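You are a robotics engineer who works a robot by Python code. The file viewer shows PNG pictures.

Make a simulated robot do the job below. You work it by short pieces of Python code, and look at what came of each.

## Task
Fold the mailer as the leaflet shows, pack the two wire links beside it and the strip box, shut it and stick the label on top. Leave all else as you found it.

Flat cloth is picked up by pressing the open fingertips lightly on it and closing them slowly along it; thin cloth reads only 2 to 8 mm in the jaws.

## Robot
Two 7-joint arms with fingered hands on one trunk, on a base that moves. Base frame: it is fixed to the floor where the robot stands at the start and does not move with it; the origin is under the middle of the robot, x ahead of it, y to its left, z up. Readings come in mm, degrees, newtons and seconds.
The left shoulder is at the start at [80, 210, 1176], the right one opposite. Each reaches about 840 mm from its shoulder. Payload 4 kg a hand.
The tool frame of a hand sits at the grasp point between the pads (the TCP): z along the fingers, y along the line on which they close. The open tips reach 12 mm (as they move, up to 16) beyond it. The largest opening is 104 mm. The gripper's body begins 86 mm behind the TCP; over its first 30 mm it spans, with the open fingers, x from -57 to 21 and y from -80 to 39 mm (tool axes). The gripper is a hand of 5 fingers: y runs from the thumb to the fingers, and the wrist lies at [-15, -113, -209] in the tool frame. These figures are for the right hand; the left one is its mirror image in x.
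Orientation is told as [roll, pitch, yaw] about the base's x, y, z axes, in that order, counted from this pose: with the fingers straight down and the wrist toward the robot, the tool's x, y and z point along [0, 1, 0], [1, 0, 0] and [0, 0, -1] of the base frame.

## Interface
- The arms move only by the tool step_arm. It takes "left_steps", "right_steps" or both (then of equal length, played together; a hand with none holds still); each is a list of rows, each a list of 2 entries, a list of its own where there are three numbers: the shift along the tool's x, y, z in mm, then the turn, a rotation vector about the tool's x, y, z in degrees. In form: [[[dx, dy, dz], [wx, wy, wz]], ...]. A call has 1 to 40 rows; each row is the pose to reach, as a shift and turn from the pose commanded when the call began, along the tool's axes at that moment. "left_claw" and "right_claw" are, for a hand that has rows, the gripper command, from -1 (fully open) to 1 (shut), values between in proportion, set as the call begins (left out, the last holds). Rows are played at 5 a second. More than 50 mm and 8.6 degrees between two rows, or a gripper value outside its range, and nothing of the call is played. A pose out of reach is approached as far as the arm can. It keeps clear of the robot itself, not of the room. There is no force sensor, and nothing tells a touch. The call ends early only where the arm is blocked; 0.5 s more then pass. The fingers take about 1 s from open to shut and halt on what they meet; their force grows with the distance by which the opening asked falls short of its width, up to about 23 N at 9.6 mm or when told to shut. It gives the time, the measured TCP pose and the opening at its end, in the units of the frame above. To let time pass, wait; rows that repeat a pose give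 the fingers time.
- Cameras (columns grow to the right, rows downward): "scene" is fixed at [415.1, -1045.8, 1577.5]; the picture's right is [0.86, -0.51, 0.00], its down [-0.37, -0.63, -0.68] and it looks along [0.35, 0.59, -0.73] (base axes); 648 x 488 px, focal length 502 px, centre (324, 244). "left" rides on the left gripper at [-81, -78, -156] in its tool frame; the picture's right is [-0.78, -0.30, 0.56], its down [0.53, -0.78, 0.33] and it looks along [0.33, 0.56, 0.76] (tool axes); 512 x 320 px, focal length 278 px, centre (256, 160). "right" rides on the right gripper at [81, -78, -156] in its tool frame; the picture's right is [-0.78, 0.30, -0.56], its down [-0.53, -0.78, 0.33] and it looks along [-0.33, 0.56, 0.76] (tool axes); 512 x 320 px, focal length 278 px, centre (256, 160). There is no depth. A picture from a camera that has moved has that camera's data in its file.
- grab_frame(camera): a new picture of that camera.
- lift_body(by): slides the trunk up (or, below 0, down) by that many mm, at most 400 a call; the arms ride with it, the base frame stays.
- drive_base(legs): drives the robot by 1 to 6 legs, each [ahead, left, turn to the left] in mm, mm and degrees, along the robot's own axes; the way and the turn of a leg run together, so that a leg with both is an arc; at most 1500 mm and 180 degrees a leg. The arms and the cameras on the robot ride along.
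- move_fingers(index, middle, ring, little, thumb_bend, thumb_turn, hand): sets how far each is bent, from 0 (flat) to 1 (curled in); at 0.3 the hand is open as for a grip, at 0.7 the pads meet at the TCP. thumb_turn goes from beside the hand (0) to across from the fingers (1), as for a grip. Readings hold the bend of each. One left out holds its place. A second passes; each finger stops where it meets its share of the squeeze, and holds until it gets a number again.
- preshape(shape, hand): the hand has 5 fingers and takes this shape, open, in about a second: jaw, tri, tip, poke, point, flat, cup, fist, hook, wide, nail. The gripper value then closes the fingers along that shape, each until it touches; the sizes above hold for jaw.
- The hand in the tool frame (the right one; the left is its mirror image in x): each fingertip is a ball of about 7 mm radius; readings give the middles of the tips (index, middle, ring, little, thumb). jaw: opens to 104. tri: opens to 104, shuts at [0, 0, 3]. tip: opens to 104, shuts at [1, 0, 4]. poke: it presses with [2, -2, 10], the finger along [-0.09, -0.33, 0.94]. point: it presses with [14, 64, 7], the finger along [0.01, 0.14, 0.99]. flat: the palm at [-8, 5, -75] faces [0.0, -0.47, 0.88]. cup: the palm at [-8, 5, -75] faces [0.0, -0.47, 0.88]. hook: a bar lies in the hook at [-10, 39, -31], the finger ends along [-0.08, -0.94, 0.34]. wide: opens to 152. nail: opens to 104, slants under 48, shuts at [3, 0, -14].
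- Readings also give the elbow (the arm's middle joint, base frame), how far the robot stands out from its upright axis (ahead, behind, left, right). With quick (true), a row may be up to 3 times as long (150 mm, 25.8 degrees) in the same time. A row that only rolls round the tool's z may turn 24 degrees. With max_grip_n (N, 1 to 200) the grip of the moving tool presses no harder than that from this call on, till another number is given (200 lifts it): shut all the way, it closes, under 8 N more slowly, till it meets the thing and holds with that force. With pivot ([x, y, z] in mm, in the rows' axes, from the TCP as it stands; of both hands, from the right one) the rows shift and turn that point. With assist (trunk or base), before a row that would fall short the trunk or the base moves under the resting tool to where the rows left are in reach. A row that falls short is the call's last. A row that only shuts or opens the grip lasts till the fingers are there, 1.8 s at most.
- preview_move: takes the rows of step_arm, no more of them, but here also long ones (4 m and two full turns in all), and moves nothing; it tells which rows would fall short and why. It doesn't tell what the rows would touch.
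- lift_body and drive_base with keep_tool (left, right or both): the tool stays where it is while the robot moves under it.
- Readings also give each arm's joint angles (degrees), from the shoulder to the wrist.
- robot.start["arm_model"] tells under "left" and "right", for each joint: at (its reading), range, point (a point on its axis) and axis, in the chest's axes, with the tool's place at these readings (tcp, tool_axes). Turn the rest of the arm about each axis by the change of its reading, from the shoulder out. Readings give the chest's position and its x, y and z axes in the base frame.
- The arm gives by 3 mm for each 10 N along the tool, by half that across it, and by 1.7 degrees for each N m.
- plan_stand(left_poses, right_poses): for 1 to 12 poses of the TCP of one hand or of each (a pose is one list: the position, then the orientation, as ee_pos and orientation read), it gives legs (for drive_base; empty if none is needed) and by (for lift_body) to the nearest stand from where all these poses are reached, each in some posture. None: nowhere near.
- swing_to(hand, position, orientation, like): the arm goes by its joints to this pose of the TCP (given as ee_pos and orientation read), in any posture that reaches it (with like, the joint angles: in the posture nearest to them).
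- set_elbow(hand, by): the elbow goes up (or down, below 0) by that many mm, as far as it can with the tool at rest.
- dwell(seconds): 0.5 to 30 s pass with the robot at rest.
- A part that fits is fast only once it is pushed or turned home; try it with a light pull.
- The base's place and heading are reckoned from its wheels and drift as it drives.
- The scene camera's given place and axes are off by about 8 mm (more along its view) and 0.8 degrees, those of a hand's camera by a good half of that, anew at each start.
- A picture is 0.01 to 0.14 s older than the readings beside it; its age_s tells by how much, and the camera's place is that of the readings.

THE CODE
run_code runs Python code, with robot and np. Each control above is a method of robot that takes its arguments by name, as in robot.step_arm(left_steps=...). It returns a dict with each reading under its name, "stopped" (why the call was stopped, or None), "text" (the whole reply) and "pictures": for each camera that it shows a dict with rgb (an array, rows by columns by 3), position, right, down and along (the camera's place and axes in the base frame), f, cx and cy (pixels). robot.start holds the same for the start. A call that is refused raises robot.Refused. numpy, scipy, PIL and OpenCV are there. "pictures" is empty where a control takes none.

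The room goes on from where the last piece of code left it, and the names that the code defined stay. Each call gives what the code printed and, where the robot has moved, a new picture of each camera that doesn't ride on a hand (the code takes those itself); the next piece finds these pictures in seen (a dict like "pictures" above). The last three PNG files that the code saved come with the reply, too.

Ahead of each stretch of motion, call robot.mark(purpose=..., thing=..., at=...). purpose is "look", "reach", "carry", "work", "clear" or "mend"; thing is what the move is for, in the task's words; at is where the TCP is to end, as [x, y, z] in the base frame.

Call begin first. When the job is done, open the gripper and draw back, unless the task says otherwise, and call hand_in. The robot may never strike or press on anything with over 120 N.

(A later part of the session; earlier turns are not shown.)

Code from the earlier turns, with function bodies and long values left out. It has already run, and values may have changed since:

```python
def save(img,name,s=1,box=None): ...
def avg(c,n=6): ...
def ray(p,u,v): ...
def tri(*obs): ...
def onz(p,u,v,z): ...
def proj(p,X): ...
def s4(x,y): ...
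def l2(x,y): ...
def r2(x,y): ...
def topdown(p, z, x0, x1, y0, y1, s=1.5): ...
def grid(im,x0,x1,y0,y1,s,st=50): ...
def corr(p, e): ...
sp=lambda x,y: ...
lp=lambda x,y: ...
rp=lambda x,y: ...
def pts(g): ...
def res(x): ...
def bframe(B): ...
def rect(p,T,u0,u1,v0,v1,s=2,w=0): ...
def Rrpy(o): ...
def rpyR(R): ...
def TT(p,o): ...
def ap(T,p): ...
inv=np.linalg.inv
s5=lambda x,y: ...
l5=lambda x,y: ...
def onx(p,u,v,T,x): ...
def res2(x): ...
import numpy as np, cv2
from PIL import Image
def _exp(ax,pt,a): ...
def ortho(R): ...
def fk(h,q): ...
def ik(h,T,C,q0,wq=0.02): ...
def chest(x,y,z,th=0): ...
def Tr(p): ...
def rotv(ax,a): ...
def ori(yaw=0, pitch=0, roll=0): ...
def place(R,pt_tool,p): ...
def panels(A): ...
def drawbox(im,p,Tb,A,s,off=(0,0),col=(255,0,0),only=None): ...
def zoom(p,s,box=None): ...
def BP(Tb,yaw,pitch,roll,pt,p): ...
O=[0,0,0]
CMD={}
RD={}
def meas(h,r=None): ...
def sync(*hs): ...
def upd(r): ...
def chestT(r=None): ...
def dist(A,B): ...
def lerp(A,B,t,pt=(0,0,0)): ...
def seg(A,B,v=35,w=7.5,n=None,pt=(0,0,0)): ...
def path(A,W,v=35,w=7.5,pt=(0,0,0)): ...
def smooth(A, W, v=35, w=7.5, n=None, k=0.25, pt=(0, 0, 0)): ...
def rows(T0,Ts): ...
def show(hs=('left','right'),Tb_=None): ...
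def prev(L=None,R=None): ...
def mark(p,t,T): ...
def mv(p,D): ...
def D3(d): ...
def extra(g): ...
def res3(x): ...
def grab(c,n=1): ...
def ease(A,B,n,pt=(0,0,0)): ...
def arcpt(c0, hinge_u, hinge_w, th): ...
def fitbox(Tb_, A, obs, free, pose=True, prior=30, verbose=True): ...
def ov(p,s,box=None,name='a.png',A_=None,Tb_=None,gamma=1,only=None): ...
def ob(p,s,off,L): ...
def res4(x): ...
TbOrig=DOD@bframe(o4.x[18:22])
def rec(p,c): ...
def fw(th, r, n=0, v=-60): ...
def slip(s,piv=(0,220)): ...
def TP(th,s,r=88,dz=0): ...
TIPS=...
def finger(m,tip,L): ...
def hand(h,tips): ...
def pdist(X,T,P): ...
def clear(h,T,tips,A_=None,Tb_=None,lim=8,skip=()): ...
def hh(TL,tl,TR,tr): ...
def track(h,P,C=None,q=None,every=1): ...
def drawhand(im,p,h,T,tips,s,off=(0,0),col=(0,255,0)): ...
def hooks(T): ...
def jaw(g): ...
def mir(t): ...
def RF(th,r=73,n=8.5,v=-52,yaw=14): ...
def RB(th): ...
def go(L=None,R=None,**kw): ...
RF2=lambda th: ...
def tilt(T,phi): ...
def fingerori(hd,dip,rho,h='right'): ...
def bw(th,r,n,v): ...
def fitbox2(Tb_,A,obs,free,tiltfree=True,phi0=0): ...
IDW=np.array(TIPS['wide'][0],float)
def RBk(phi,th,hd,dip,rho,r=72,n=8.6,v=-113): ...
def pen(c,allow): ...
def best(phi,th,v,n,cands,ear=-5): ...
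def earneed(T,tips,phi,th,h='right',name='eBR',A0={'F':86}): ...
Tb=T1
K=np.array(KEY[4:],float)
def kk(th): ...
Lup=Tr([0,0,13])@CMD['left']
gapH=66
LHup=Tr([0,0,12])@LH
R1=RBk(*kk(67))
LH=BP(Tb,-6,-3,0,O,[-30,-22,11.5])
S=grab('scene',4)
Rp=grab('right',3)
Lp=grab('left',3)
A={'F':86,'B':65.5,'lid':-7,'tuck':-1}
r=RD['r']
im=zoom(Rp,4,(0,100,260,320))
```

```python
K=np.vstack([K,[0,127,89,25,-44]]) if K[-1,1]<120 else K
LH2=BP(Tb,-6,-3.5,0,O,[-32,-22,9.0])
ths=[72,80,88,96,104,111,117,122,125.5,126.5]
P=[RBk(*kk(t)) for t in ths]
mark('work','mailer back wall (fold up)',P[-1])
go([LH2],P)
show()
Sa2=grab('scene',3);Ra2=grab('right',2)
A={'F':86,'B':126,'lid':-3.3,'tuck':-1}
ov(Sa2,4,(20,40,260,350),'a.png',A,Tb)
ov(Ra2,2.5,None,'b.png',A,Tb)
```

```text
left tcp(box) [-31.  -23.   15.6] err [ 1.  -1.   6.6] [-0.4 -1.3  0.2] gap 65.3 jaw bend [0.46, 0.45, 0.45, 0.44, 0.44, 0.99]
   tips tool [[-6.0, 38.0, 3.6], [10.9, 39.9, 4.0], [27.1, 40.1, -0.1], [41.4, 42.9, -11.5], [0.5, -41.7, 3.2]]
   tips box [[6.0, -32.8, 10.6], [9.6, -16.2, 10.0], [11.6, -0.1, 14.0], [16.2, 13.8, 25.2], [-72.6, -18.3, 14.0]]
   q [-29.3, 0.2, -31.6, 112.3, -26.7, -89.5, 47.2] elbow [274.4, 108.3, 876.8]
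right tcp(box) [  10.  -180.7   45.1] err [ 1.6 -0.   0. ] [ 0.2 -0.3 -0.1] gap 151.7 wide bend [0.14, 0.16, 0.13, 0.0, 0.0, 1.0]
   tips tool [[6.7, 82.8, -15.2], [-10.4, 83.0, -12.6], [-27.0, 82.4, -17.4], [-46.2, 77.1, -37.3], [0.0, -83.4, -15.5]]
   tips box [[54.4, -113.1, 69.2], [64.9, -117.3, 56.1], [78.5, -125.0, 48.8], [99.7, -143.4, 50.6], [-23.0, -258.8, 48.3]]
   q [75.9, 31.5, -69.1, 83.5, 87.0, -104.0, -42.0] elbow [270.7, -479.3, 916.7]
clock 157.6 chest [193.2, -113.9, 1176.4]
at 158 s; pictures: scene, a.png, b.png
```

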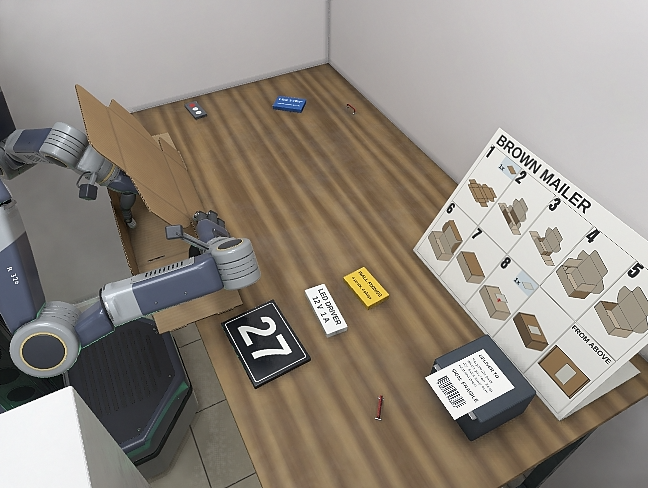

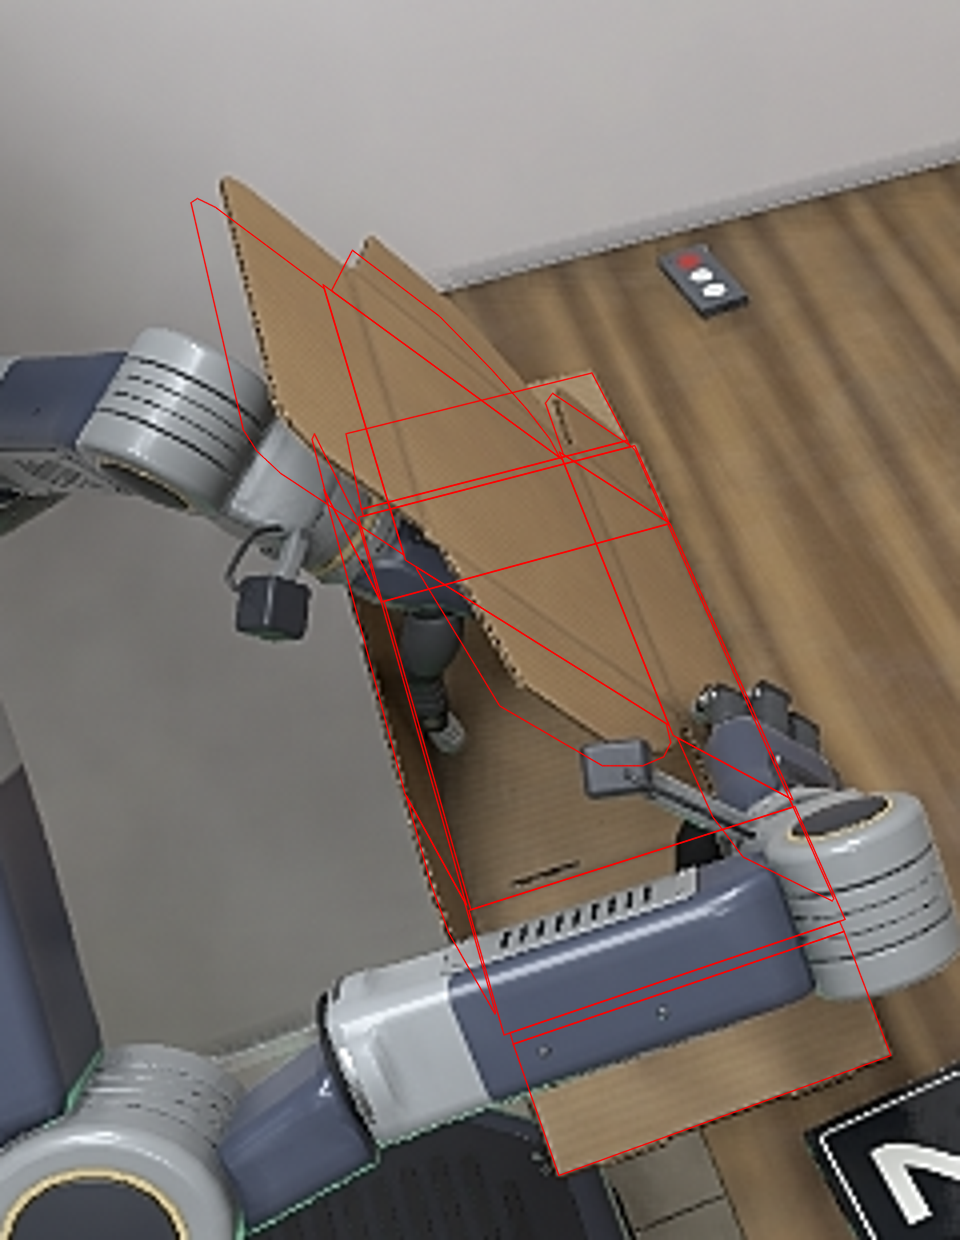

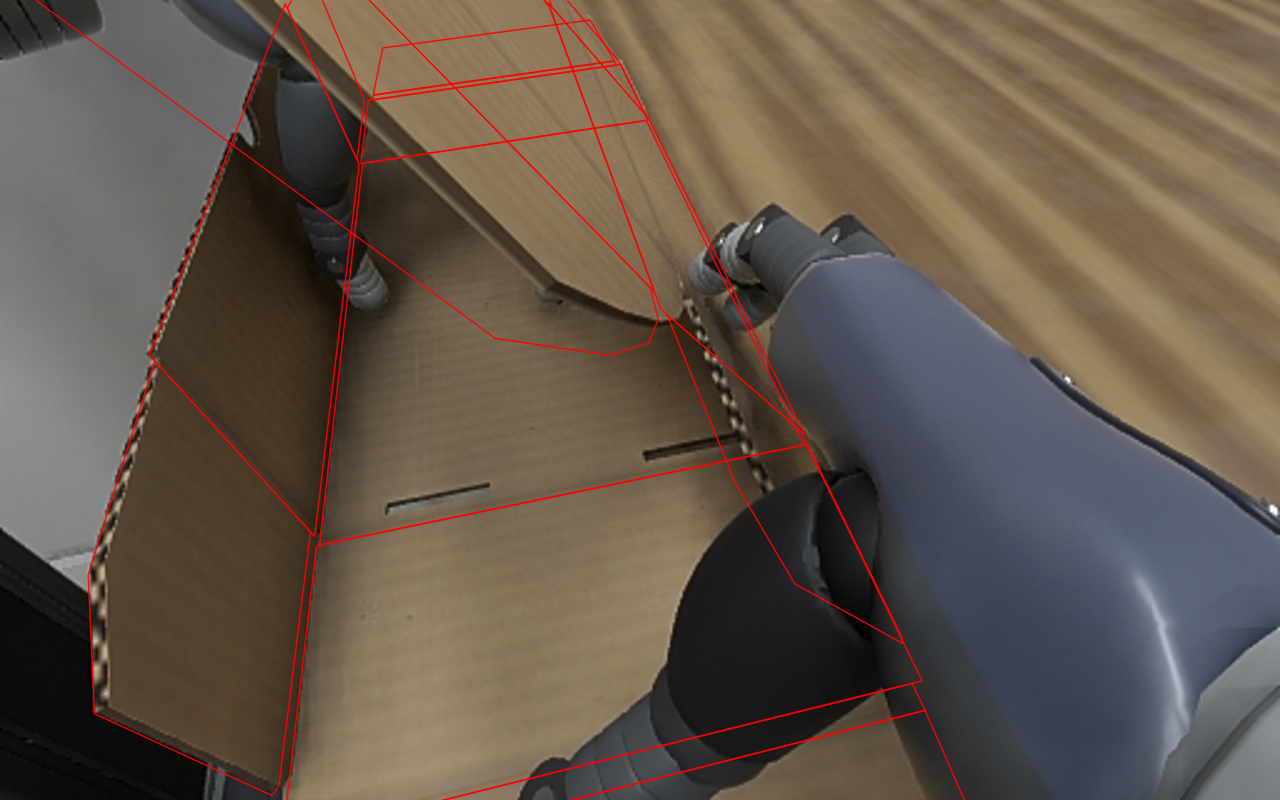

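```python
ths=[123,118,112,106,100,95,90,86,83,81]
P=[RBk(*kk(t)) for t in ths]
go(None,P)
show(('right',))
S=grab('scene',3);Rp=grab('right',2)
A={'F':86,'B':81,'lid':-3.3,'tuck':-1}
ov(S,4,(60,20,280,350),'a.png',A,Tb)
ov(Rp,2.5,None,'b.png',A,Tb)
```

```text
right tcp(box) [  44.1 -166.    82.3] err [ 0.3 -0.7 -1.2] [ 0.3 -0.2  0.1] gap 151.7 wide bend [0.15, 0.16, 0.13, 0.0, 0.0, 1.0]
   tips tool [[5.3, 82.0, -15.4], [-10.4, 83.0, -12.6], [-27.0, 82.4, -17.4], [-46.2, 77.1, -37.3], [0.0, -83.4, -15.5]]
   tips box [[109.6, -115.2, 71.5], [108.5, -118.0, 55.8], [112.1, -126.9, 41.4], [124.0, -149.4, 29.3], [0.7, -235.0, 105.7]]
   q [62.4, 38.2, -63.9, 64.9, 102.3, -104.7, -7.9] elbow [319.6, -493.3, 934.0]
clock 160.0 chest [193.1, -114.1, 1176.5]
at 160 s; pictures: scene, a.png, b.png
```

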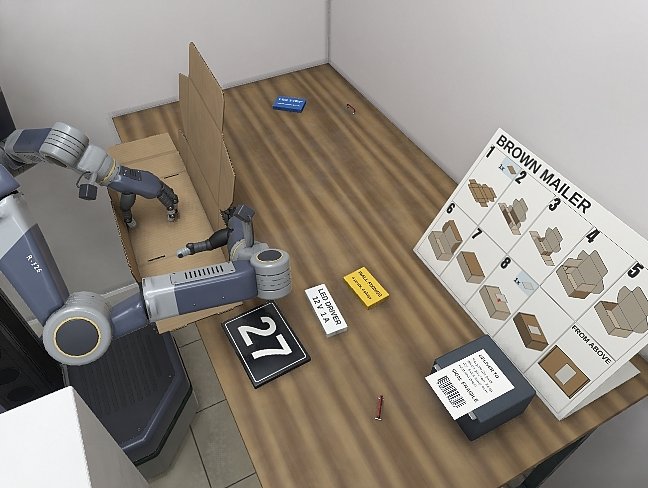

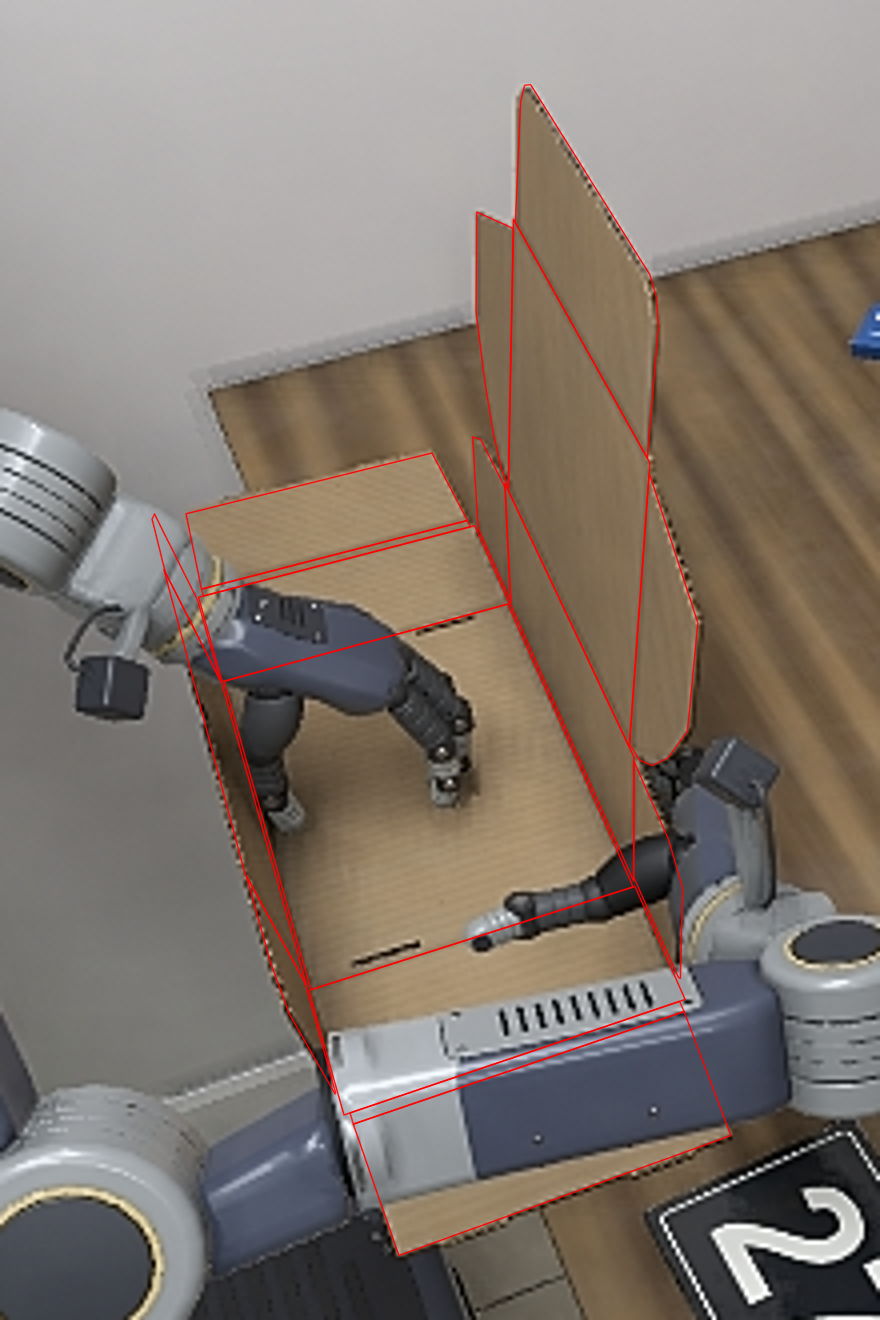

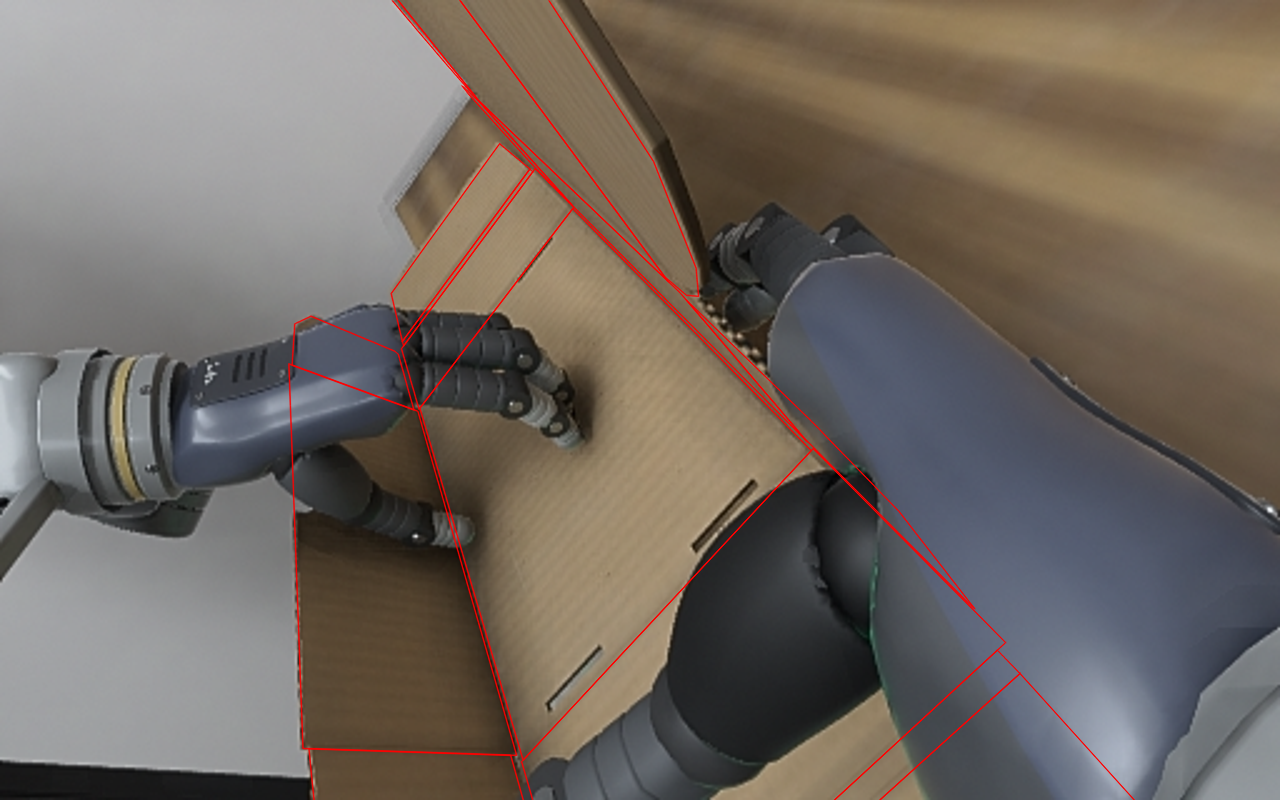

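```python
def RBk2(th,n=8.6,v=-113,r=72):
    k=kk(th);return RBk(0,th,k[2]+np.interp(th,[60,80],[4,0]),k[3],k[4],r=r,n=n,v=v)
for t in (76,70,64,60): print(t,clear('right',RBk2(t),'wide',{'F':86,'B':t,'lid':-3},Tb,lim=8))
P=[RBk2(t) for t in (77,73,69,65,62,60)]
go(None,P)
show(('right',))
S=grab('scene',3);Rp=grab('right',2)
A={'F':86,'B':72,'lid':-3.3,'tuck':-1}
ov(S,4,(60,20,280,350),'a.png',A,Tb)
ov(Rp,2.5,None,'b.png',A,Tb)
```

```text
76 {'B': ('index', -0.3), 'lid': ('index', 6.1), 'eBR': ('index', -0.6), 'dR': ('index', 4.6)}
70 {'B': ('index', -0.6), 'lid': ('index', 6.3), 'eBR': ('index', -1.2), 'dR': ('index', 4.9)}
64 {'B': ('index', -0.7), 'lid': ('index', 6.5), 'eBR': ('index', -1.6), 'dR': ('index', 5.3)}
60 {'B': ('index', -0.8), 'lid': ('index', 6.5), 'eBR': ('index', -1.9), 'dR': ('index', 5.5)}
right tcp(box) [  71.5 -164.2   87.7] err [ 0.5 -1.  -0.6] [ 0.1 -0.3  0.3] gap 151.7 wide bend [0.15, 0.16, 0.13, 0.0, 0.0, 1.0]
   tips tool [[5.3, 82.0, -15.4], [-10.4, 83.0, -12.6], [-27.0, 82.4, -17.4], [-46.2, 77.1, -37.3], [0.0, -83.4, -15.5]]
   tips box [[133.1, -115.3, 59.3], [127.1, -117.2, 44.6], [125.5, -125.3, 29.4], [131.8, -147.4, 13.2], [34.0, -232.9, 120.4]]
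   q [52.8, 41.8, -60.8, 49.8, 109.2, -107.4, 2.0] elbow [350.4, -496.5, 945.2]
clock 161.5 chest [193.3, -114.0, 1176.5]
at 162 s; pictures: scene, a.png, b.png
```

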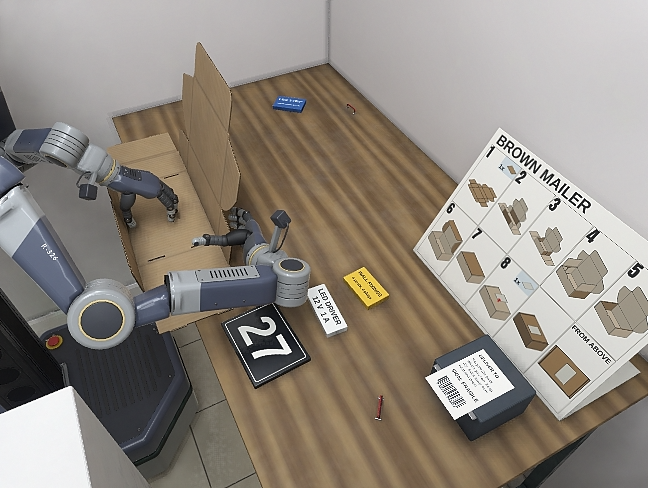

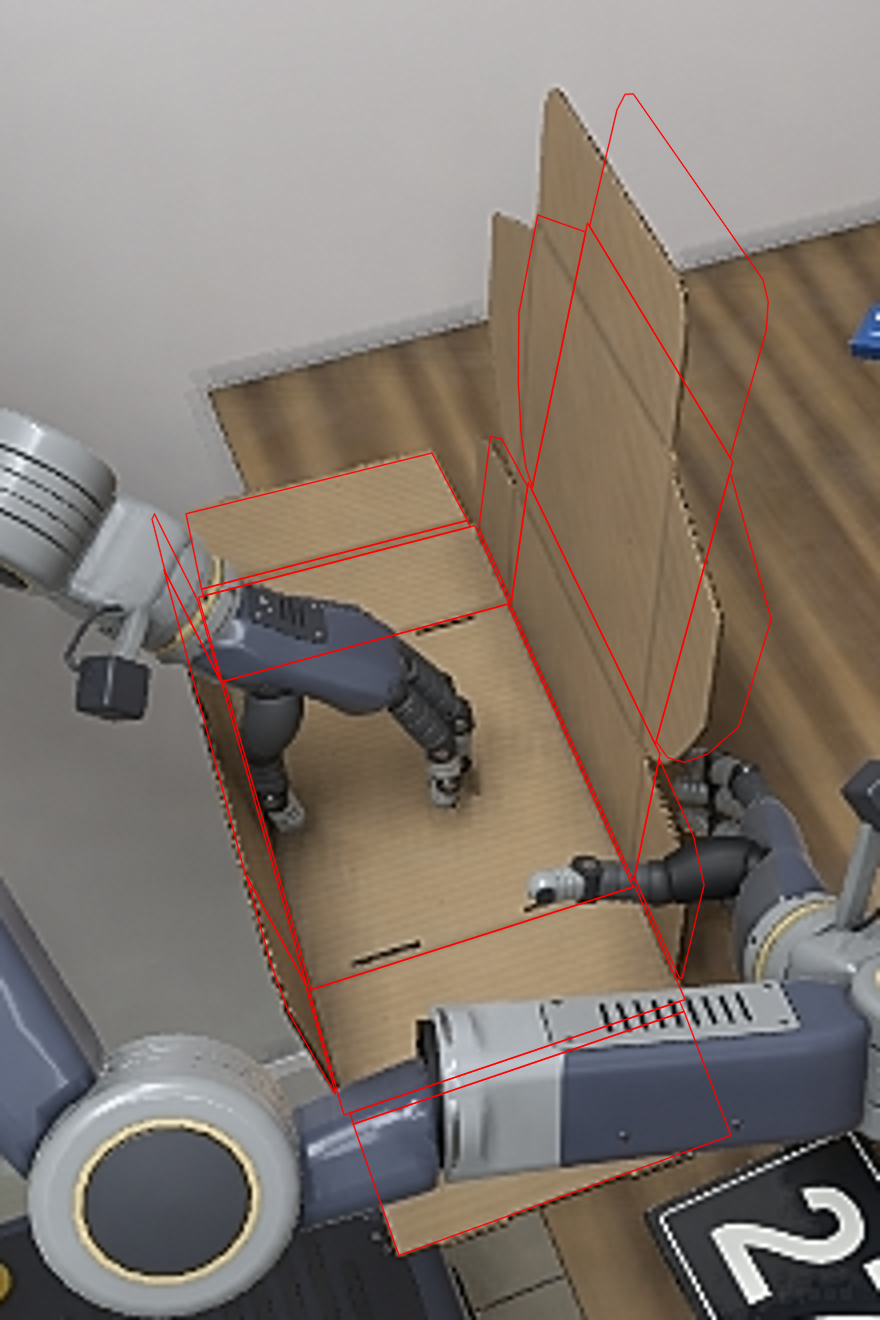

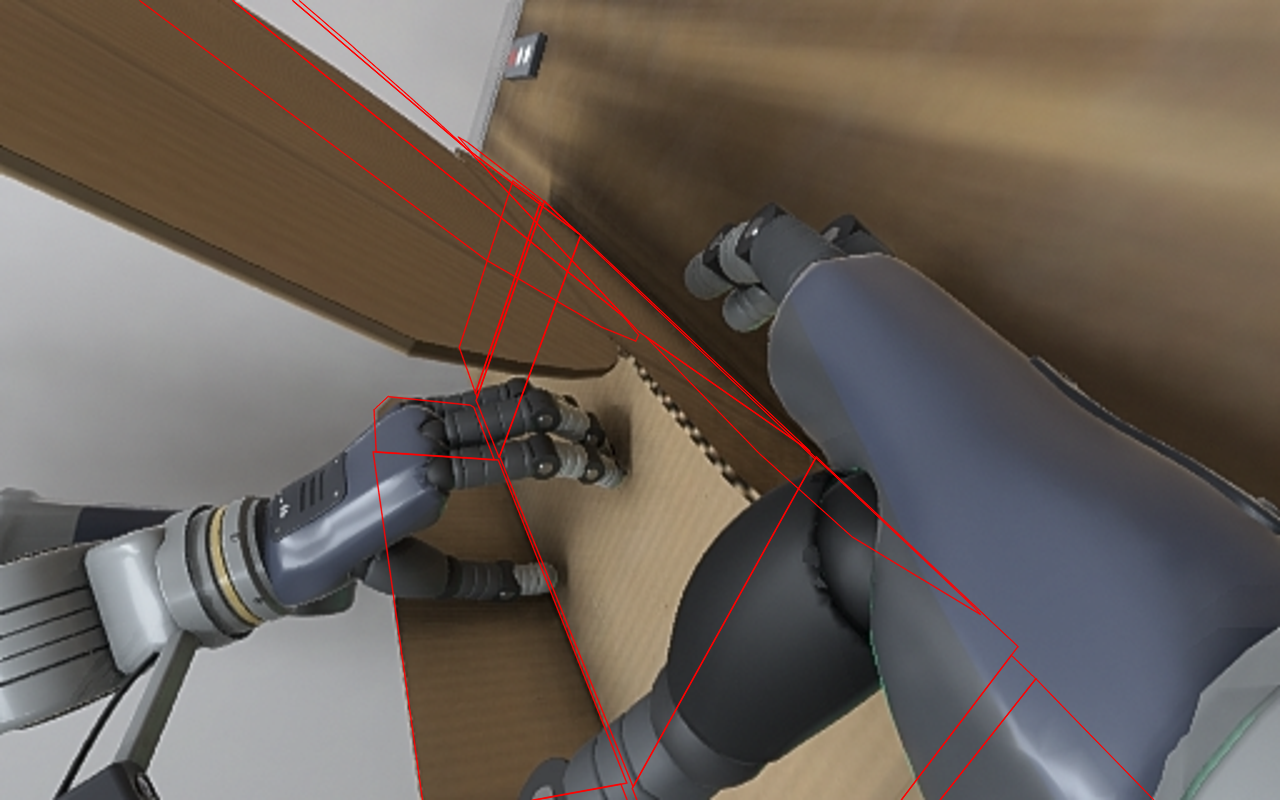

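```python
gapH=48
LH3=BP(Tb,-4,-3.0,0,O,[-39,18,8.5])
tp=[[-6,29,4],[11,30,4],[27,31,0],[42,34,-12],[0,-32.5,3.3]]
LH3m=Tr([0,0,6.5])@LH3
print(ap(inv(Tb)@LH3m,tp).round(0))
for B in (128,131,134): print(B,clear('left',LH3m,tp,{'F':86,'B':B,'lid':-3.3,'tuck':-1},Tb,lim=20,skip=('table','base')))
K=np.vstack([K[:6],[0,136,89,25.5,-50]])
for t in (130,134.5): 
    T=RBk(*kk(t));print(t,clear('right',T,'wide',{'F':86,'B':t,'lid':-3},Tb,lim=20),hh(LH3m,tp,T,'wide'))
prev([LH3],[RBk(*kk(t)) for t in (80,100,120,134.5)])
```

```text
[[-11.  10.   9.]
 [ -9.  27.   9.]
 [ -6.  43.  13.]
 [ -2.  57.  25.]
 [-72.  20.  13.]]
128 {'F': ('thumb', -3.5), 'lid': ('knuckle', 5.6), 'tuck': ('wrist', 13.8)}
131 {'F': ('thumb', -3.5), 'B': ('ring', 15.5), 'lid': ('knuckle', -1.7), 'tuck': ('wrist', -2.7)}
134 {'F': ('thumb', -3.5), 'B': ('ring', 11.0), 'lid': ('flange', -10.1), 'tuck': ('wrist', -19.3)}
130 {'B': ('indextip', 0.0), 'lid': ('index', 8.9), 'eBR': ('index', 5.1), 'dR': ('index', 10.2)} (115, 'index', 'indextip')
134.5 {'B': ('indextip', 0.0), 'lid': ('index', 9.2), 'eBR': ('index', 5.5), 'dR': ('index', 10.7)} (113, 'index', 'indextip')
left every row is in reach
left fingertips at the last pose, as now bent (base frame): [[528.0, -142.0, 783.0], [531.0, -125.0, 783.0], [534.0, -109.0, 787.0], [540.0, -95.0, 799.0], [450.0, -122.0, 788.0]]
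right every row is in reach
right fingertips at the last pose, as now bent (base frame): [[561.0, -269.0, 843.0], [572.0, -274.0, 832.0], [586.0, -282.0, 825.0], [605.0, -302.0, 829.0], [476.0, -410.0, 818.0]]
at 162 s; pictures: scene
```

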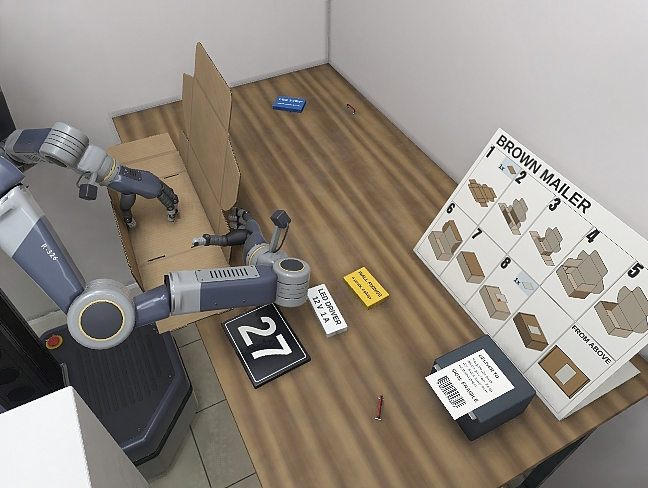

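```python
r=RD['r'];print(clear('left',meas('left'),r['left_fingertips'],{'F':86,'B':78},Tb,lim=20,skip=('table','base')))
LH3=BP(Tb,-4,-2.8,0,O,[-38,18,8.5])
Lup=Tr([0,0,12])@CMD['left']
mark('reach','mailer base (hold it down)',LH3)
go([Lup],[RBk(*kk(66))])
LH3u=Tr([0,0,12])@LH3
go([lerp(Lup,LH3u,0.35),lerp(Lup,LH3u,0.8),Tr([0,0,9])@LH3,Tr([0,0,3])@LH3,LH3],[RBk(*kk(t)) for t in (70,73,75,77,79)],lc=1-2*gapH/104)
ths=[86,94,102,110,117,123,128,132,134,134.5]
P=[RBk(*kk(t)) for t in ths]
mark('work','mailer back wall (fold up)',P[-1])
go(None,P)
show()
Sa2=grab('scene',3);Ra2=grab('right',2)
A={'F':86,'B':131,'lid':-3.3,'tuck':-1}
ov(Sa2,4,(20,40,260,350),'a.png',A,Tb)
ov(Ra2,2.5,None,'b.png',A,Tb)
```

```text
{'F': ('thumb', -0.0)}
left tcp(box) [-37.6  18.6  15.1] err [0.4 0.6 6.6] [-0.4 -1.4 -0.2] gap 47.9 jaw bend [0.52, 0.51, 0.51, 0.52, 0.52, 1.0]
   tips tool [[-5.4, 30.9, 4.5], [10.6, 30.7, 3.9], [26.9, 31.9, 0.0], [42.3, 32.6, -11.9], [0.5, -32.6, 2.9]]
   tips box [[-7.3, 11.0, 9.9], [-6.3, 26.9, 10.4], [-3.8, 43.1, 14.2], [-1.7, 58.5, 26.0], [-70.1, 21.5, 13.0]]
   q [-26.7, -8.7, -28.1, 118.5, -29.3, -84.8, 42.9] elbow [235.4, 128.1, 881.9]
right tcp(box) [   6.  -182.2   37.6] err [1.5 0.3 0.8] [ 0.2 -0.4 -0.2] gap 151.7 wide bend [0.14, 0.16, 0.13, 0.0, 0.0, 1.0]
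   tips tool [[5.7, 83.3, -14.8], [-10.4, 83.0, -12.6], [-27.0, 82.4, -17.4], [-46.2, 77.1, -37.3], [0.0, -83.4, -15.5]]
   tips box [[46.4, -112.5, 63.9], [57.3, -116.7, 52.7], [71.9, -123.9, 46.6], [93.5, -141.5, 50.5], [-24.2, -261.5, 38.8]]
   q [78.4, 30.2, -70.6, 85.6, 85.0, -103.8, -47.3] elbow [261.9, -472.6, 913.3]
clock 166.4 chest [193.8, -114.2, 1176.6]
at 166 s; pictures: scene, a.png, b.png
```

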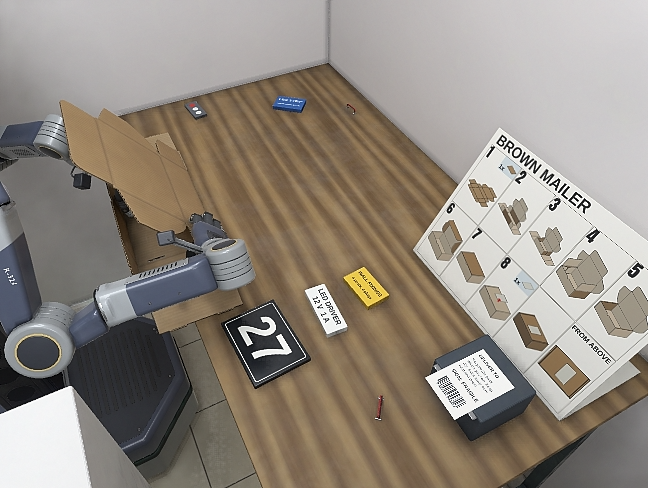

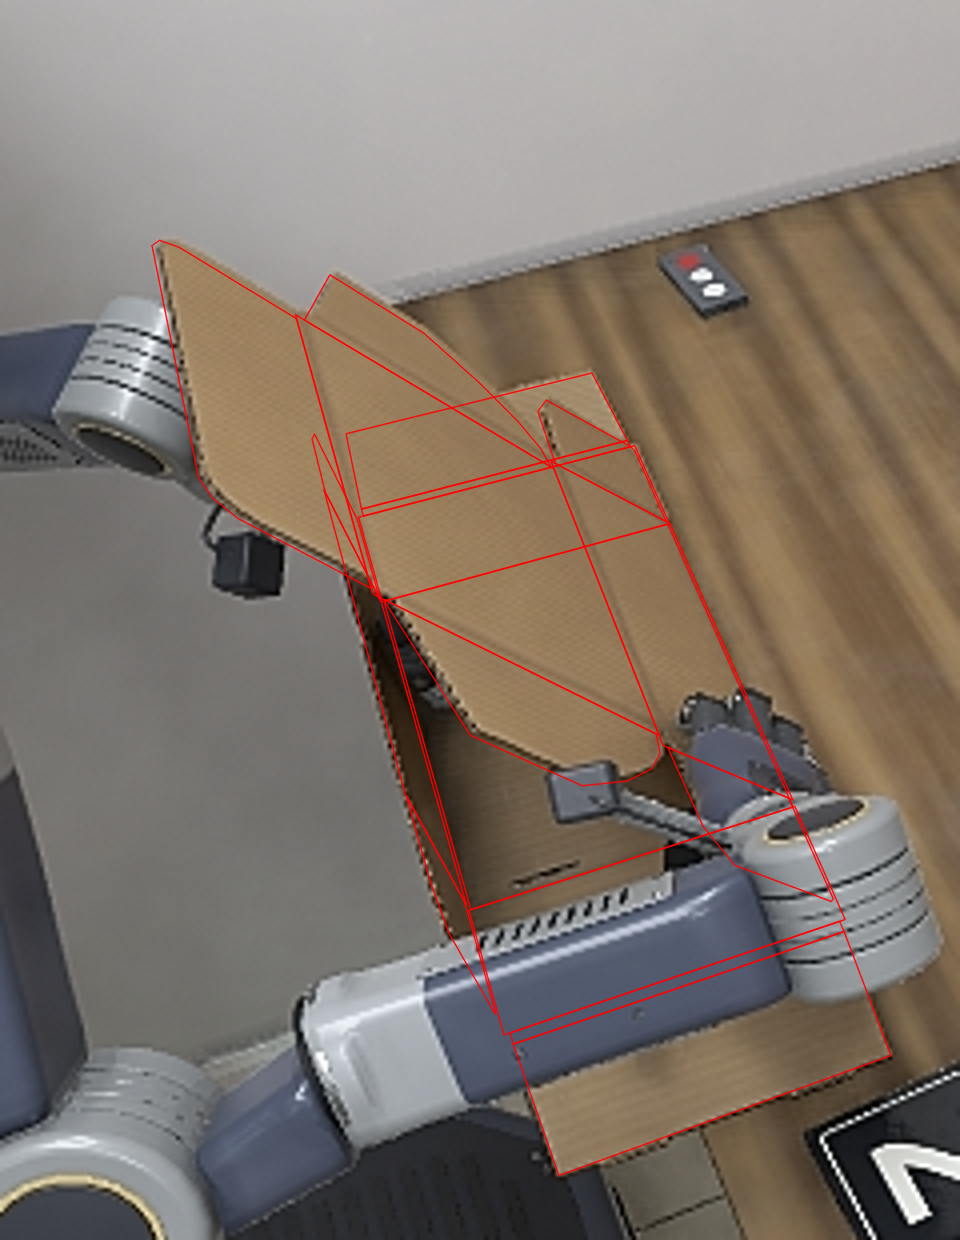

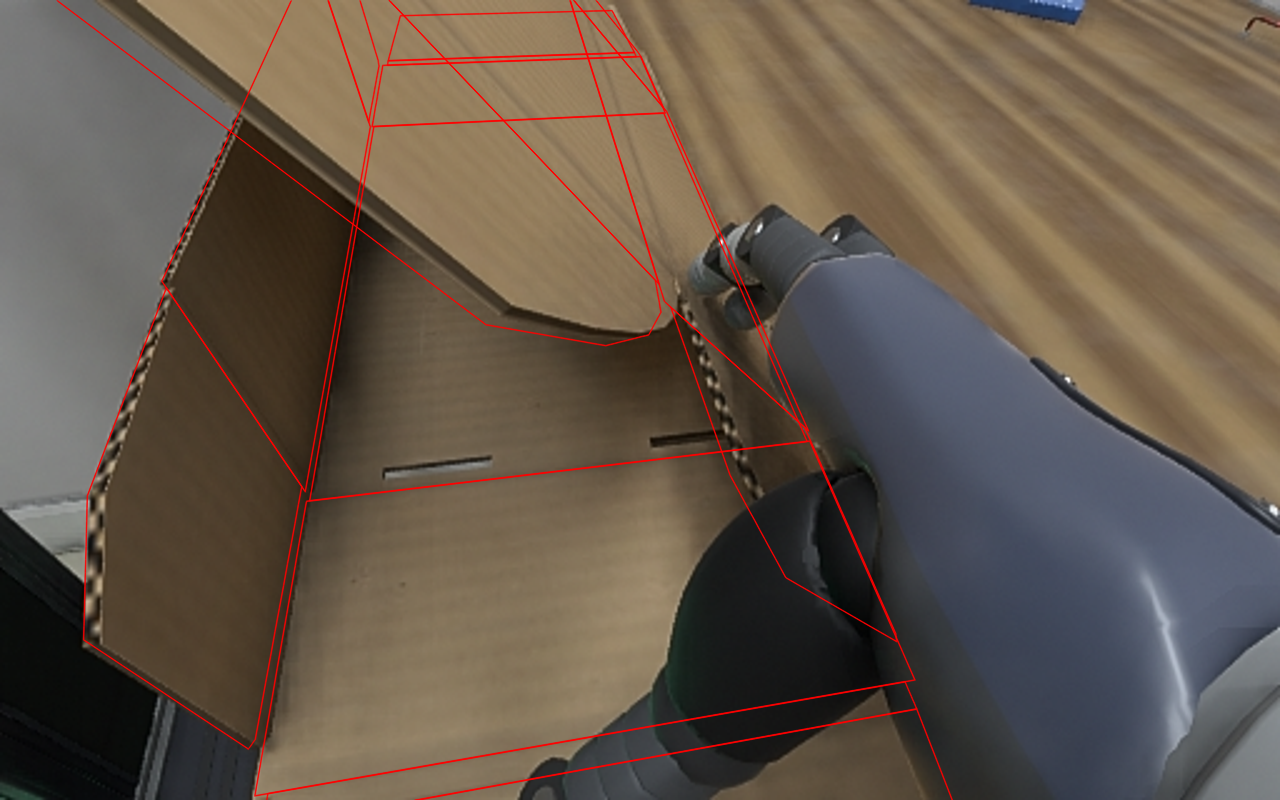

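```python
def earpt(name,A,e,r=40,d=68,n=8.6,T=None):
    B=dict(A);B[name]=e;Tp=panels(B)[name][0];su=-1 if name[1]=='F' else 1;sv=1 if name[2]=='L' else -1
    return ap((Tb if T is None else T)@Tp,[su*(86.5+r),sv*(130+d),-n]),B
def EP(name,A,e,hd,dip,rho,r=40,d=68,n=8.6):
    p,B=earpt(name,A,e,r,d,n);h='right' if name[2]=='R' else 'left'
    if h=='right': return place(Tb[:3,:3]@fingerori(hd,dip,rho),IDW,p)
    M=np.diag([1,-1,1.]);Rm=M@fingerori(hd,dip,rho)@np.diag([-1,1,1.])
    return place(Tb[:3,:3]@Rm,np.array(IDW)*[-1,1,1],p)
def clear2(h,T,tips,A_,ex=('indextip',),lim=10,skip=()):
    C,Rr,N=hand(h,tips);keep=np.ones(len(N),bool)
    for e in ex:
        i=np.where(N==e)[0][0];keep[i-2:i+1]=False
    X=ap(T,C)[keep];Rr=Rr[keep];N=N[keep];out={}
    for n,(Tp,P) in panels(A_).items():
        d=pdist(X,Tb@Tp,P)-Rr;i=np.argmin(d)
        if d[i]<lim and n not in skip: out[n]=(str(N[i]),round(float(d[i]),1))
    out.update(clear(h,T,tips,None,lim=lim,skip=skip));return out
def cab(J):
    # clearance of upper arm / forearm / wrist from the white cabinet
    P=np.r_[np.linspace(J[1],J[3],8),np.linspace(J[3],J[5],10)];R_=np.r_[[55]*8,np.linspace(58,42,10)]
    d=np.linalg.norm(np.clip(np.c_[P[:,0]-281,P[:,1]+607,P[:,2]-950],0,None),axis=1)-R_
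    return round(float(d.min()))
A0={'F':86,'B':86,'lid':-3.3,'tuck':-1}
q0=np.array(RD['r']['right_joint angles']);C=chestT()
for name,A_,tab in(('eBR',A0,[(0,100,40,-15),(30,95,42,-15),(60,90,45,-10),(90,85,45,-10),(115,80,45,-10),(130,75,45,-10)]),
                   ('eFR',dict(A0,eBR=84),[(0,55,55,-10),(30,60,52,-10),(60,68,50,-10),(90,76,48,-10),(115,84,45,-10),(130,88,45,-10)])):
    q=q0
    for e,hd,dip,rho in tab:
        T=EP(name,A_,e,hd,dip,rho);q,er,J=ik('right',T,C,q)
        print(name,e,clear2('right',T,'wide',dict(A_,**{name:e})),'hh',hh(meas('left'),RD['r']['left_fingertips'],T,'wide')[0],'e',round(er),q.round(0),'elb',J[3].round(0),'cab',cab(J))
```

```text
eBR 0 {'eBR': ('index', 3.1)} hh 214 e 0 [  61.   55.  -74.   61.   96. -106.  -27.] elb [ 346. -555. 1001.] cab 40
eBR 30 {'eBR': ('index', 9.2)} hh 197 e 0 [  74.   53.  -81.   76.   96. -102.  -18.] elb [ 292. -563.  993.] cab 5
eBR 60 {} hh 169 e 0 [  85.   49.  -86.   91.   93. -100.   -3.] elb [ 249. -552.  978.] cab 3
eBR 90 {} hh 134 e 0 [ 91.  44. -91. 100.  89. -96.   5.] elb [ 224. -534.  962.] cab 16
eBR 115 {} hh 106 e 0 [ 94.  41. -96. 106.  85. -91.  13.] elb [ 216. -521.  951.] cab 28
eBR 130 {'eBR': ('middletip', 8.9)} hh 92 e 0 [  95.   40. -100.  109.   82.  -86.   19.] elb [ 211. -518.  950.] cab 31
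eFR 0 {'eFR': ('index', 2.8)} hh 152 e 106 [ 107.   36.  -89.  128.   73. -115.   40.] elb [ 181. -484.  933.] cab 65
eFR 30 {'eFR': ('index', 8.4)} hh 161 e 79 [ 107.   31.  -85.  118.   73. -115.   25.] elb [ 189. -463.  918.] cab 82
eFR 60 {} hh 152 e 45 [ 107.   27.  -85.  114.   71. -115.   16.] elb [ 195. -446.  909.] cab 91
eFR 90 {} hh 134 e 20 [ 107.   23.  -88.  113.   69. -115.   10.] elb [ 201. -430.  901.] cab 107
eFR 115 {} hh 106 e 0 [ 107.   36. -102.  112.   81. -100.    8.] elb [ 179. -489.  937.] cab 60
eFR 130 {'eFR': ('middletip', 9.4)} hh 92 e 0 [ 101.   43. -105.  112.   86.  -92.    9.] elb [ 192. -525.  961.] cab 25
at 166 s; pictures: none, as the robot has not moved
```

```python
def gtips(g,h='right'):
    G=[0,48,66,104,152]
    tb=np.array([TIPS['shut'],[[5.6,31,4.2],[-10.8,31,4],[-27,32,0],[-42.3,33,-12],[0,-32.5,3]],[[6,39.5,3.8],[-11,40,4],[-27,40.3,0],[-42,42.5,-12],[0,-41.5,3.2]],TIPS['jaw'],[[6,82.5,-13.5],[-10.5,83,-12.6],[-27,82,-17],[-46,76,-36],[0,-83,-15]]],float)
    from scipy.interpolate import PchipInterpolator as PI
    t=PI(G,tb,axis=0)(g).round(1)
    return (t*[-1,1,1] if h=='left' else t).tolist()
def inpt(side,o,i,s,u,n=8.6,T=None):
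    Tp=panels({'o'+side:o,'i'+side:i})['i'+side][0];sv=1 if side=='L' else -1
    return ap((Tb if T is None else T)@Tp,[u,sv*(228.5+s),-n])
def WP(side,o,i,s,u,hd,pitch,roll,g,n=8.6,T=None):
    h='left' if side=='L' else 'right';sg=-1 if side=='L' else 1;T=Tb if T is None else T
    return place(T[:3,:3]@ori(sg*hd,pitch,sg*roll),gtips(g,h)[0],inpt(side,o,i,s,u,n,T))
WT=[(0,0,58,-62,15,35,0,152,14),(8,20,58,-60,18,33,0,152,10),(25,30,58,-55,25,30,0,152,8.6),(45,32,58,-45,35,26,0,152,8.6),(68,33,58,-35,52,24,0,152,8.6),(88,35,58,-28,70,22,0,152,8.6),(90,60,58,-22,82,22,0,120,8.6),(90,95,58,-20,90,22,0,74,8.6),(90,135,58,-20,90,0,0,50,8.6),(90,178,58,-20,90,0,0,12,8.6)]
A1=dict(A0,eFR=90,eBR=90,eFL=90,eBL=90)
ET=[(0,55,50,-10),(30,60,50,-10),(60,68,48,-10),(90,76,46,-10),(120,84,45,-10)]
def evalseq(h,P,C,q):
    out=[]
    for T in P:
        q,er,J=ik(h,T,C,q);wl=443-ap(inv(TbOrig),J[[3,5]])[:,1]-[58,42]
        out.append((round(er),q.round(0),J[3].round(0),cab(J) if h=='right' else round(wl.min())))
    return out,q
for back,left in((0,0),(100,0),(160,0),(220,0)):
    C=chestT()@Tr([-back,left,0]);print('== back',back)
    q=q0
    o_,q=evalseq('right',[EP('eBR',A0,e,hd,dip,rho) for e,hd,dip,rho in[(0,100,40,-15),(60,90,45,-10),(120,80,45,-10)]]+[EP('eFR',A0,e,hd,dip,rho) for e,hd,dip,rho in ET[::-1]],C,q)
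    for x in o_: print('  ear',*x)
    o_,q=evalseq('right',[WP('R',*w) for w in WT],C,q)
    for x in o_: print('  wing',*x)
for w in WT:
    print(w[:2],clear2('right',WP('R',*w),gtips(w[7]),dict(A1,oR=w[0],iR=w[1]),lim=6))
```

```text
== back 0
  ear 0 [  61.   55.  -74.   61.   96. -106.  -27.] [ 346. -555. 1001.] 40
  ear 0 [  84.   47.  -85.   91.   91. -101.   -3.] [ 249. -547.  972.] 6
  ear 0 [ 93.  39. -94. 106.  83. -93.  13.] [ 220. -513.  944.] 36
  ear 0 [ 102.   50. -109.  113.   90.  -85.   10.] [ 182. -548.  988.] 12
  ear 0 [ 104.   64. -115.  114.  100.  -70.    9.] [ 160. -584. 1055.] 50
  ear 0 [ 105.   82. -126.  118.  112.  -52.    4.] [ 149. -605. 1149.] 90
  ear 0 [ 107.   96. -138.  123.  123.  -36.   -4.] [ 145. -601. 1222.] 97
  ear 14 [ 107.  102. -147.  126.  131.  -28.  -13.] [ 149. -595. 1255.] 96
  wing 149 [ 107.   64. -147.   68.   14.   50.   37.] [ 154. -582. 1058.] -46
  wing 138 [ 107.   83. -147.   98.   23.   27.   35.] [ 146. -605. 1157.] -9
  wing 108 [ 107.   96. -147.  113.   29.   24.   31.] [ 147. -602. 1224.] 40
  wing 64 [ 107.  104. -147.  122.   27.   26.   30.] [ 150. -593. 1266.] 73
  wing 3 [ 107.  104. -147.  124.   15.   32.   31.] [ 150. -592. 1267.] 86
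  wing 0 [  89.  103. -140.  121.    6.   31.   45.] [ 234. -614. 1262.] 134
  wing 0 [  76.  102. -136.  116.    1.   34.   53.] [ 300. -615. 1253.] 173
  wing 0 [  66.   96. -135.  110.   -3.   34.   56.] [ 354. -609. 1222.] 187
  wing 0 [  44.  110. -142.  117.   -6.   14.   75.] [ 438. -539. 1294.] 277
  wing 0 [  48.  104. -143.  114.  -16.   15.   78.] [ 431. -558. 1265.] 250
== back 100
  ear 0 [  35.   66.  -65.   22.   97. -106.  -41.] [ 361. -504. 1047.] 105
  ear 0 [  60.   52.  -70.   69.   91. -100.   -6.] [ 247. -537.  987.] 21
  ear 0 [ 64.  42. -73.  86.  84. -92.  12.] [ 218. -512.  951.] 37
  ear 0 [ 75.  38. -79.  95.  83. -97.  10.] [ 180. -505.  939.] 44
  ear 0 [ 83.  37. -80.  97.  81. -97.  13.] [ 152. -500.  935.] 49
  ear 0 [  95.   33.  -82.  103.   76. -100.   16.] [ 118. -478.  924.] 68
  ear 3 [ 107.   16.  -76.  111.   60. -115.   12.] [ 116. -386.  887.] 91
  ear 42 [ 107.   18.  -77.  112.   62. -115.   18.] [ 111. -399.  891.] 92
  wing 0 [  98.  -19.   -9.   89.   66.  -93. -112.] [ 180. -207.  900.] 70
  wing 0 [  93.  -19.   -8.  100.   66.  -96. -102.] [ 170. -206.  899.] 59
  wing 0 [  88.  -17.  -10.  111.   64. -102.  -90.] [ 159. -217.  895.] 53
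  wing 0 [  80.  -10.  -14.  118.   63. -106.  -78.] [ 146. -250.  885.] 62
  wing 0 [  71.    1.  -23.  115.   66. -108.  -69.] [ 149. -311.  877.] 84
  wing 0 [  64.   13.  -35.  107.   72. -106.  -67.] [ 171. -376.  881.] 112
  wing 0 [  56.   23.  -41.   98.   78. -103.  -68.] [ 202. -418.  895.] 117
  wing 0 [ 49.  26. -44.  90.  79. -99. -73.] [ 222. -424.  901.] 124
  wing 0 [ 44.  31. -51.  96.  61. -99. -62.] [ 246. -436.  912.] 113
  wing 0 [ 47.  28. -52.  93.  60. -99. -68.] [ 231. -431.  906.] 118
== back 160
  ear 27 [  23.   73.  -61.    2.   94. -105.  -49.] [ 345. -461. 1078.] 147
  ear 0 [  46.   57.  -63.   51.   91. -100.  -12.] [ 247. -519. 1008.] 48
  ear 0 [ 50.  48. -64.  71.  86. -91.   8.] [ 214. -503.  969.] 47
  ear 0 [ 59.  43. -68.  81.  84. -95.   8.] [ 177. -503.  953.] 46
  ear 0 [ 66.  41. -69.  85.  82. -95.  12.] [ 150. -504.  946.] 45
  ear 0 [ 76.  37. -70.  92.  77. -96.  17.] [ 113. -495.  934.] 54
  ear 0 [ 90.  31. -75. 102.  71. -99.  21.] [  72. -467.  917.] 73
  ear 0 [ 107.   18.  -79.  110.   61. -108.   18.] [  51. -394.  890.] 90
  wing 0 [  98.  -17.  -21.   87.   67.  -82. -108.] [ 113. -212.  896.] 70
  wing 0 [ 93. -16. -21.  97.  65. -85. -97.] [ 104. -215.  894.] 59
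  wing 0 [ 90. -13. -25. 107.  62. -90. -84.] [  96. -235.  888.] 53
  wing 0 [ 84.  -4. -32. 112.  61. -94. -71.] [  88. -283.  879.] 62
  wing 0 [ 73.  11. -38. 107.  68. -96. -64.] [  99. -363.  880.] 83
  wing 0 [ 59.  25. -41.  96.  76. -95. -65.] [ 141. -424.  899.] 96
  wing 0 [ 49.  34. -42.  85.  82. -95. -70.] [ 185. -448.  920.] 97
  wing 0 [ 41.  37. -43.  76.  84. -93. -76.] [ 211. -446.  929.] 103
  wing 0 [ 37.  42. -51.  81.  67. -93. -64.] [ 235. -453.  944.] 96
  wing 0 [ 39.  39. -52.  79.  66. -92. -69.] [ 223. -453.  938.] 96
== back 220
  ear 70 [  22.   74.  -60.    2.   94. -100.  -47.] [ 292. -452. 1087.] 141
  ear 0 [ 31.  67. -61.  25.  94. -99. -22.] [ 254. -484. 1049.] 94
  ear 0 [ 39.  56. -61.  53.  91. -88.   2.] [ 210. -491. 1002.] 69
  ear 0 [ 47.  51. -65.  66.  89. -92.   4.] [ 172. -502.  982.] 52
  ear 0 [ 54.  49. -65.  70.  86. -90.   9.] [ 145. -510.  974.] 42
  ear 0 [ 63.  45. -66.  79.  82. -90.  16.] [ 107. -513.  961.] 37
  ear 0 [ 75.  40. -70.  90.  76. -91.  23.] [  61. -500.  941.] 49
  ear 0 [ 87.  32. -75. 100.  70. -94.  26.] [  19. -470.  920.] 75
  wing 0 [  94.  -12.  -33.   82.   70.  -68. -102.] [  39. -235.  887.] 70
  wing 0 [ 92. -11. -34.  93.  65. -72. -90.] [  36. -242.  885.] 59
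  wing 0 [ 89.  -5. -38. 101.  61. -78. -77.] [  29. -272.  880.] 53
  wing 0 [ 81.   7. -43. 104.  62. -81. -63.] [  29. -337.  877.] 62
  wing 0 [ 68.  23. -45.  97.  72. -83. -60.] [  60. -418.  895.] 79
  wing 0 [ 54.  36. -45.  83.  82. -86. -66.] [ 120. -462.  927.] 81
  wing 0 [ 42.  45. -44.  70.  88. -88. -73.] [ 171. -469.  955.] 80
  wing 0 [ 34.  48. -45.  59.  91. -88. -82.] [ 203. -456.  967.] 94
  wing 0 [ 31.  53. -54.  64.  75. -86. -69.] [ 224. -457.  986.] 96
  wing 0 [ 32.  51. -54.  62.  75. -85. -73.] [ 215. -459.  979.] 93
(0, 0) {'iR': ('middle', -6.8)}
(8, 20) {'iR': ('index', -1.5)}
(25, 30) {'iR': ('index', 2.5)}
(45, 32) {}
(68, 33) {}
(88, 35) {'iR': ('middletip', 3.7)}
(90, 60) {'iR': ('middletip', -0.2)}
(90, 95) {'iR': ('middletip', 0.1)}
(90, 135) {'eFR': ('thumbtip', 5.1), 'oR': ('thumbtip', 2.1), 'iR': ('middletip', 0.1)}
(90, 178) {'eFR': ('thumbtip', 2.9), 'oR': ('thumbtip', -0.1), 'iR': ('middletip', -0.2)}
at 166 s; pictures: none, as the robot has not moved
```

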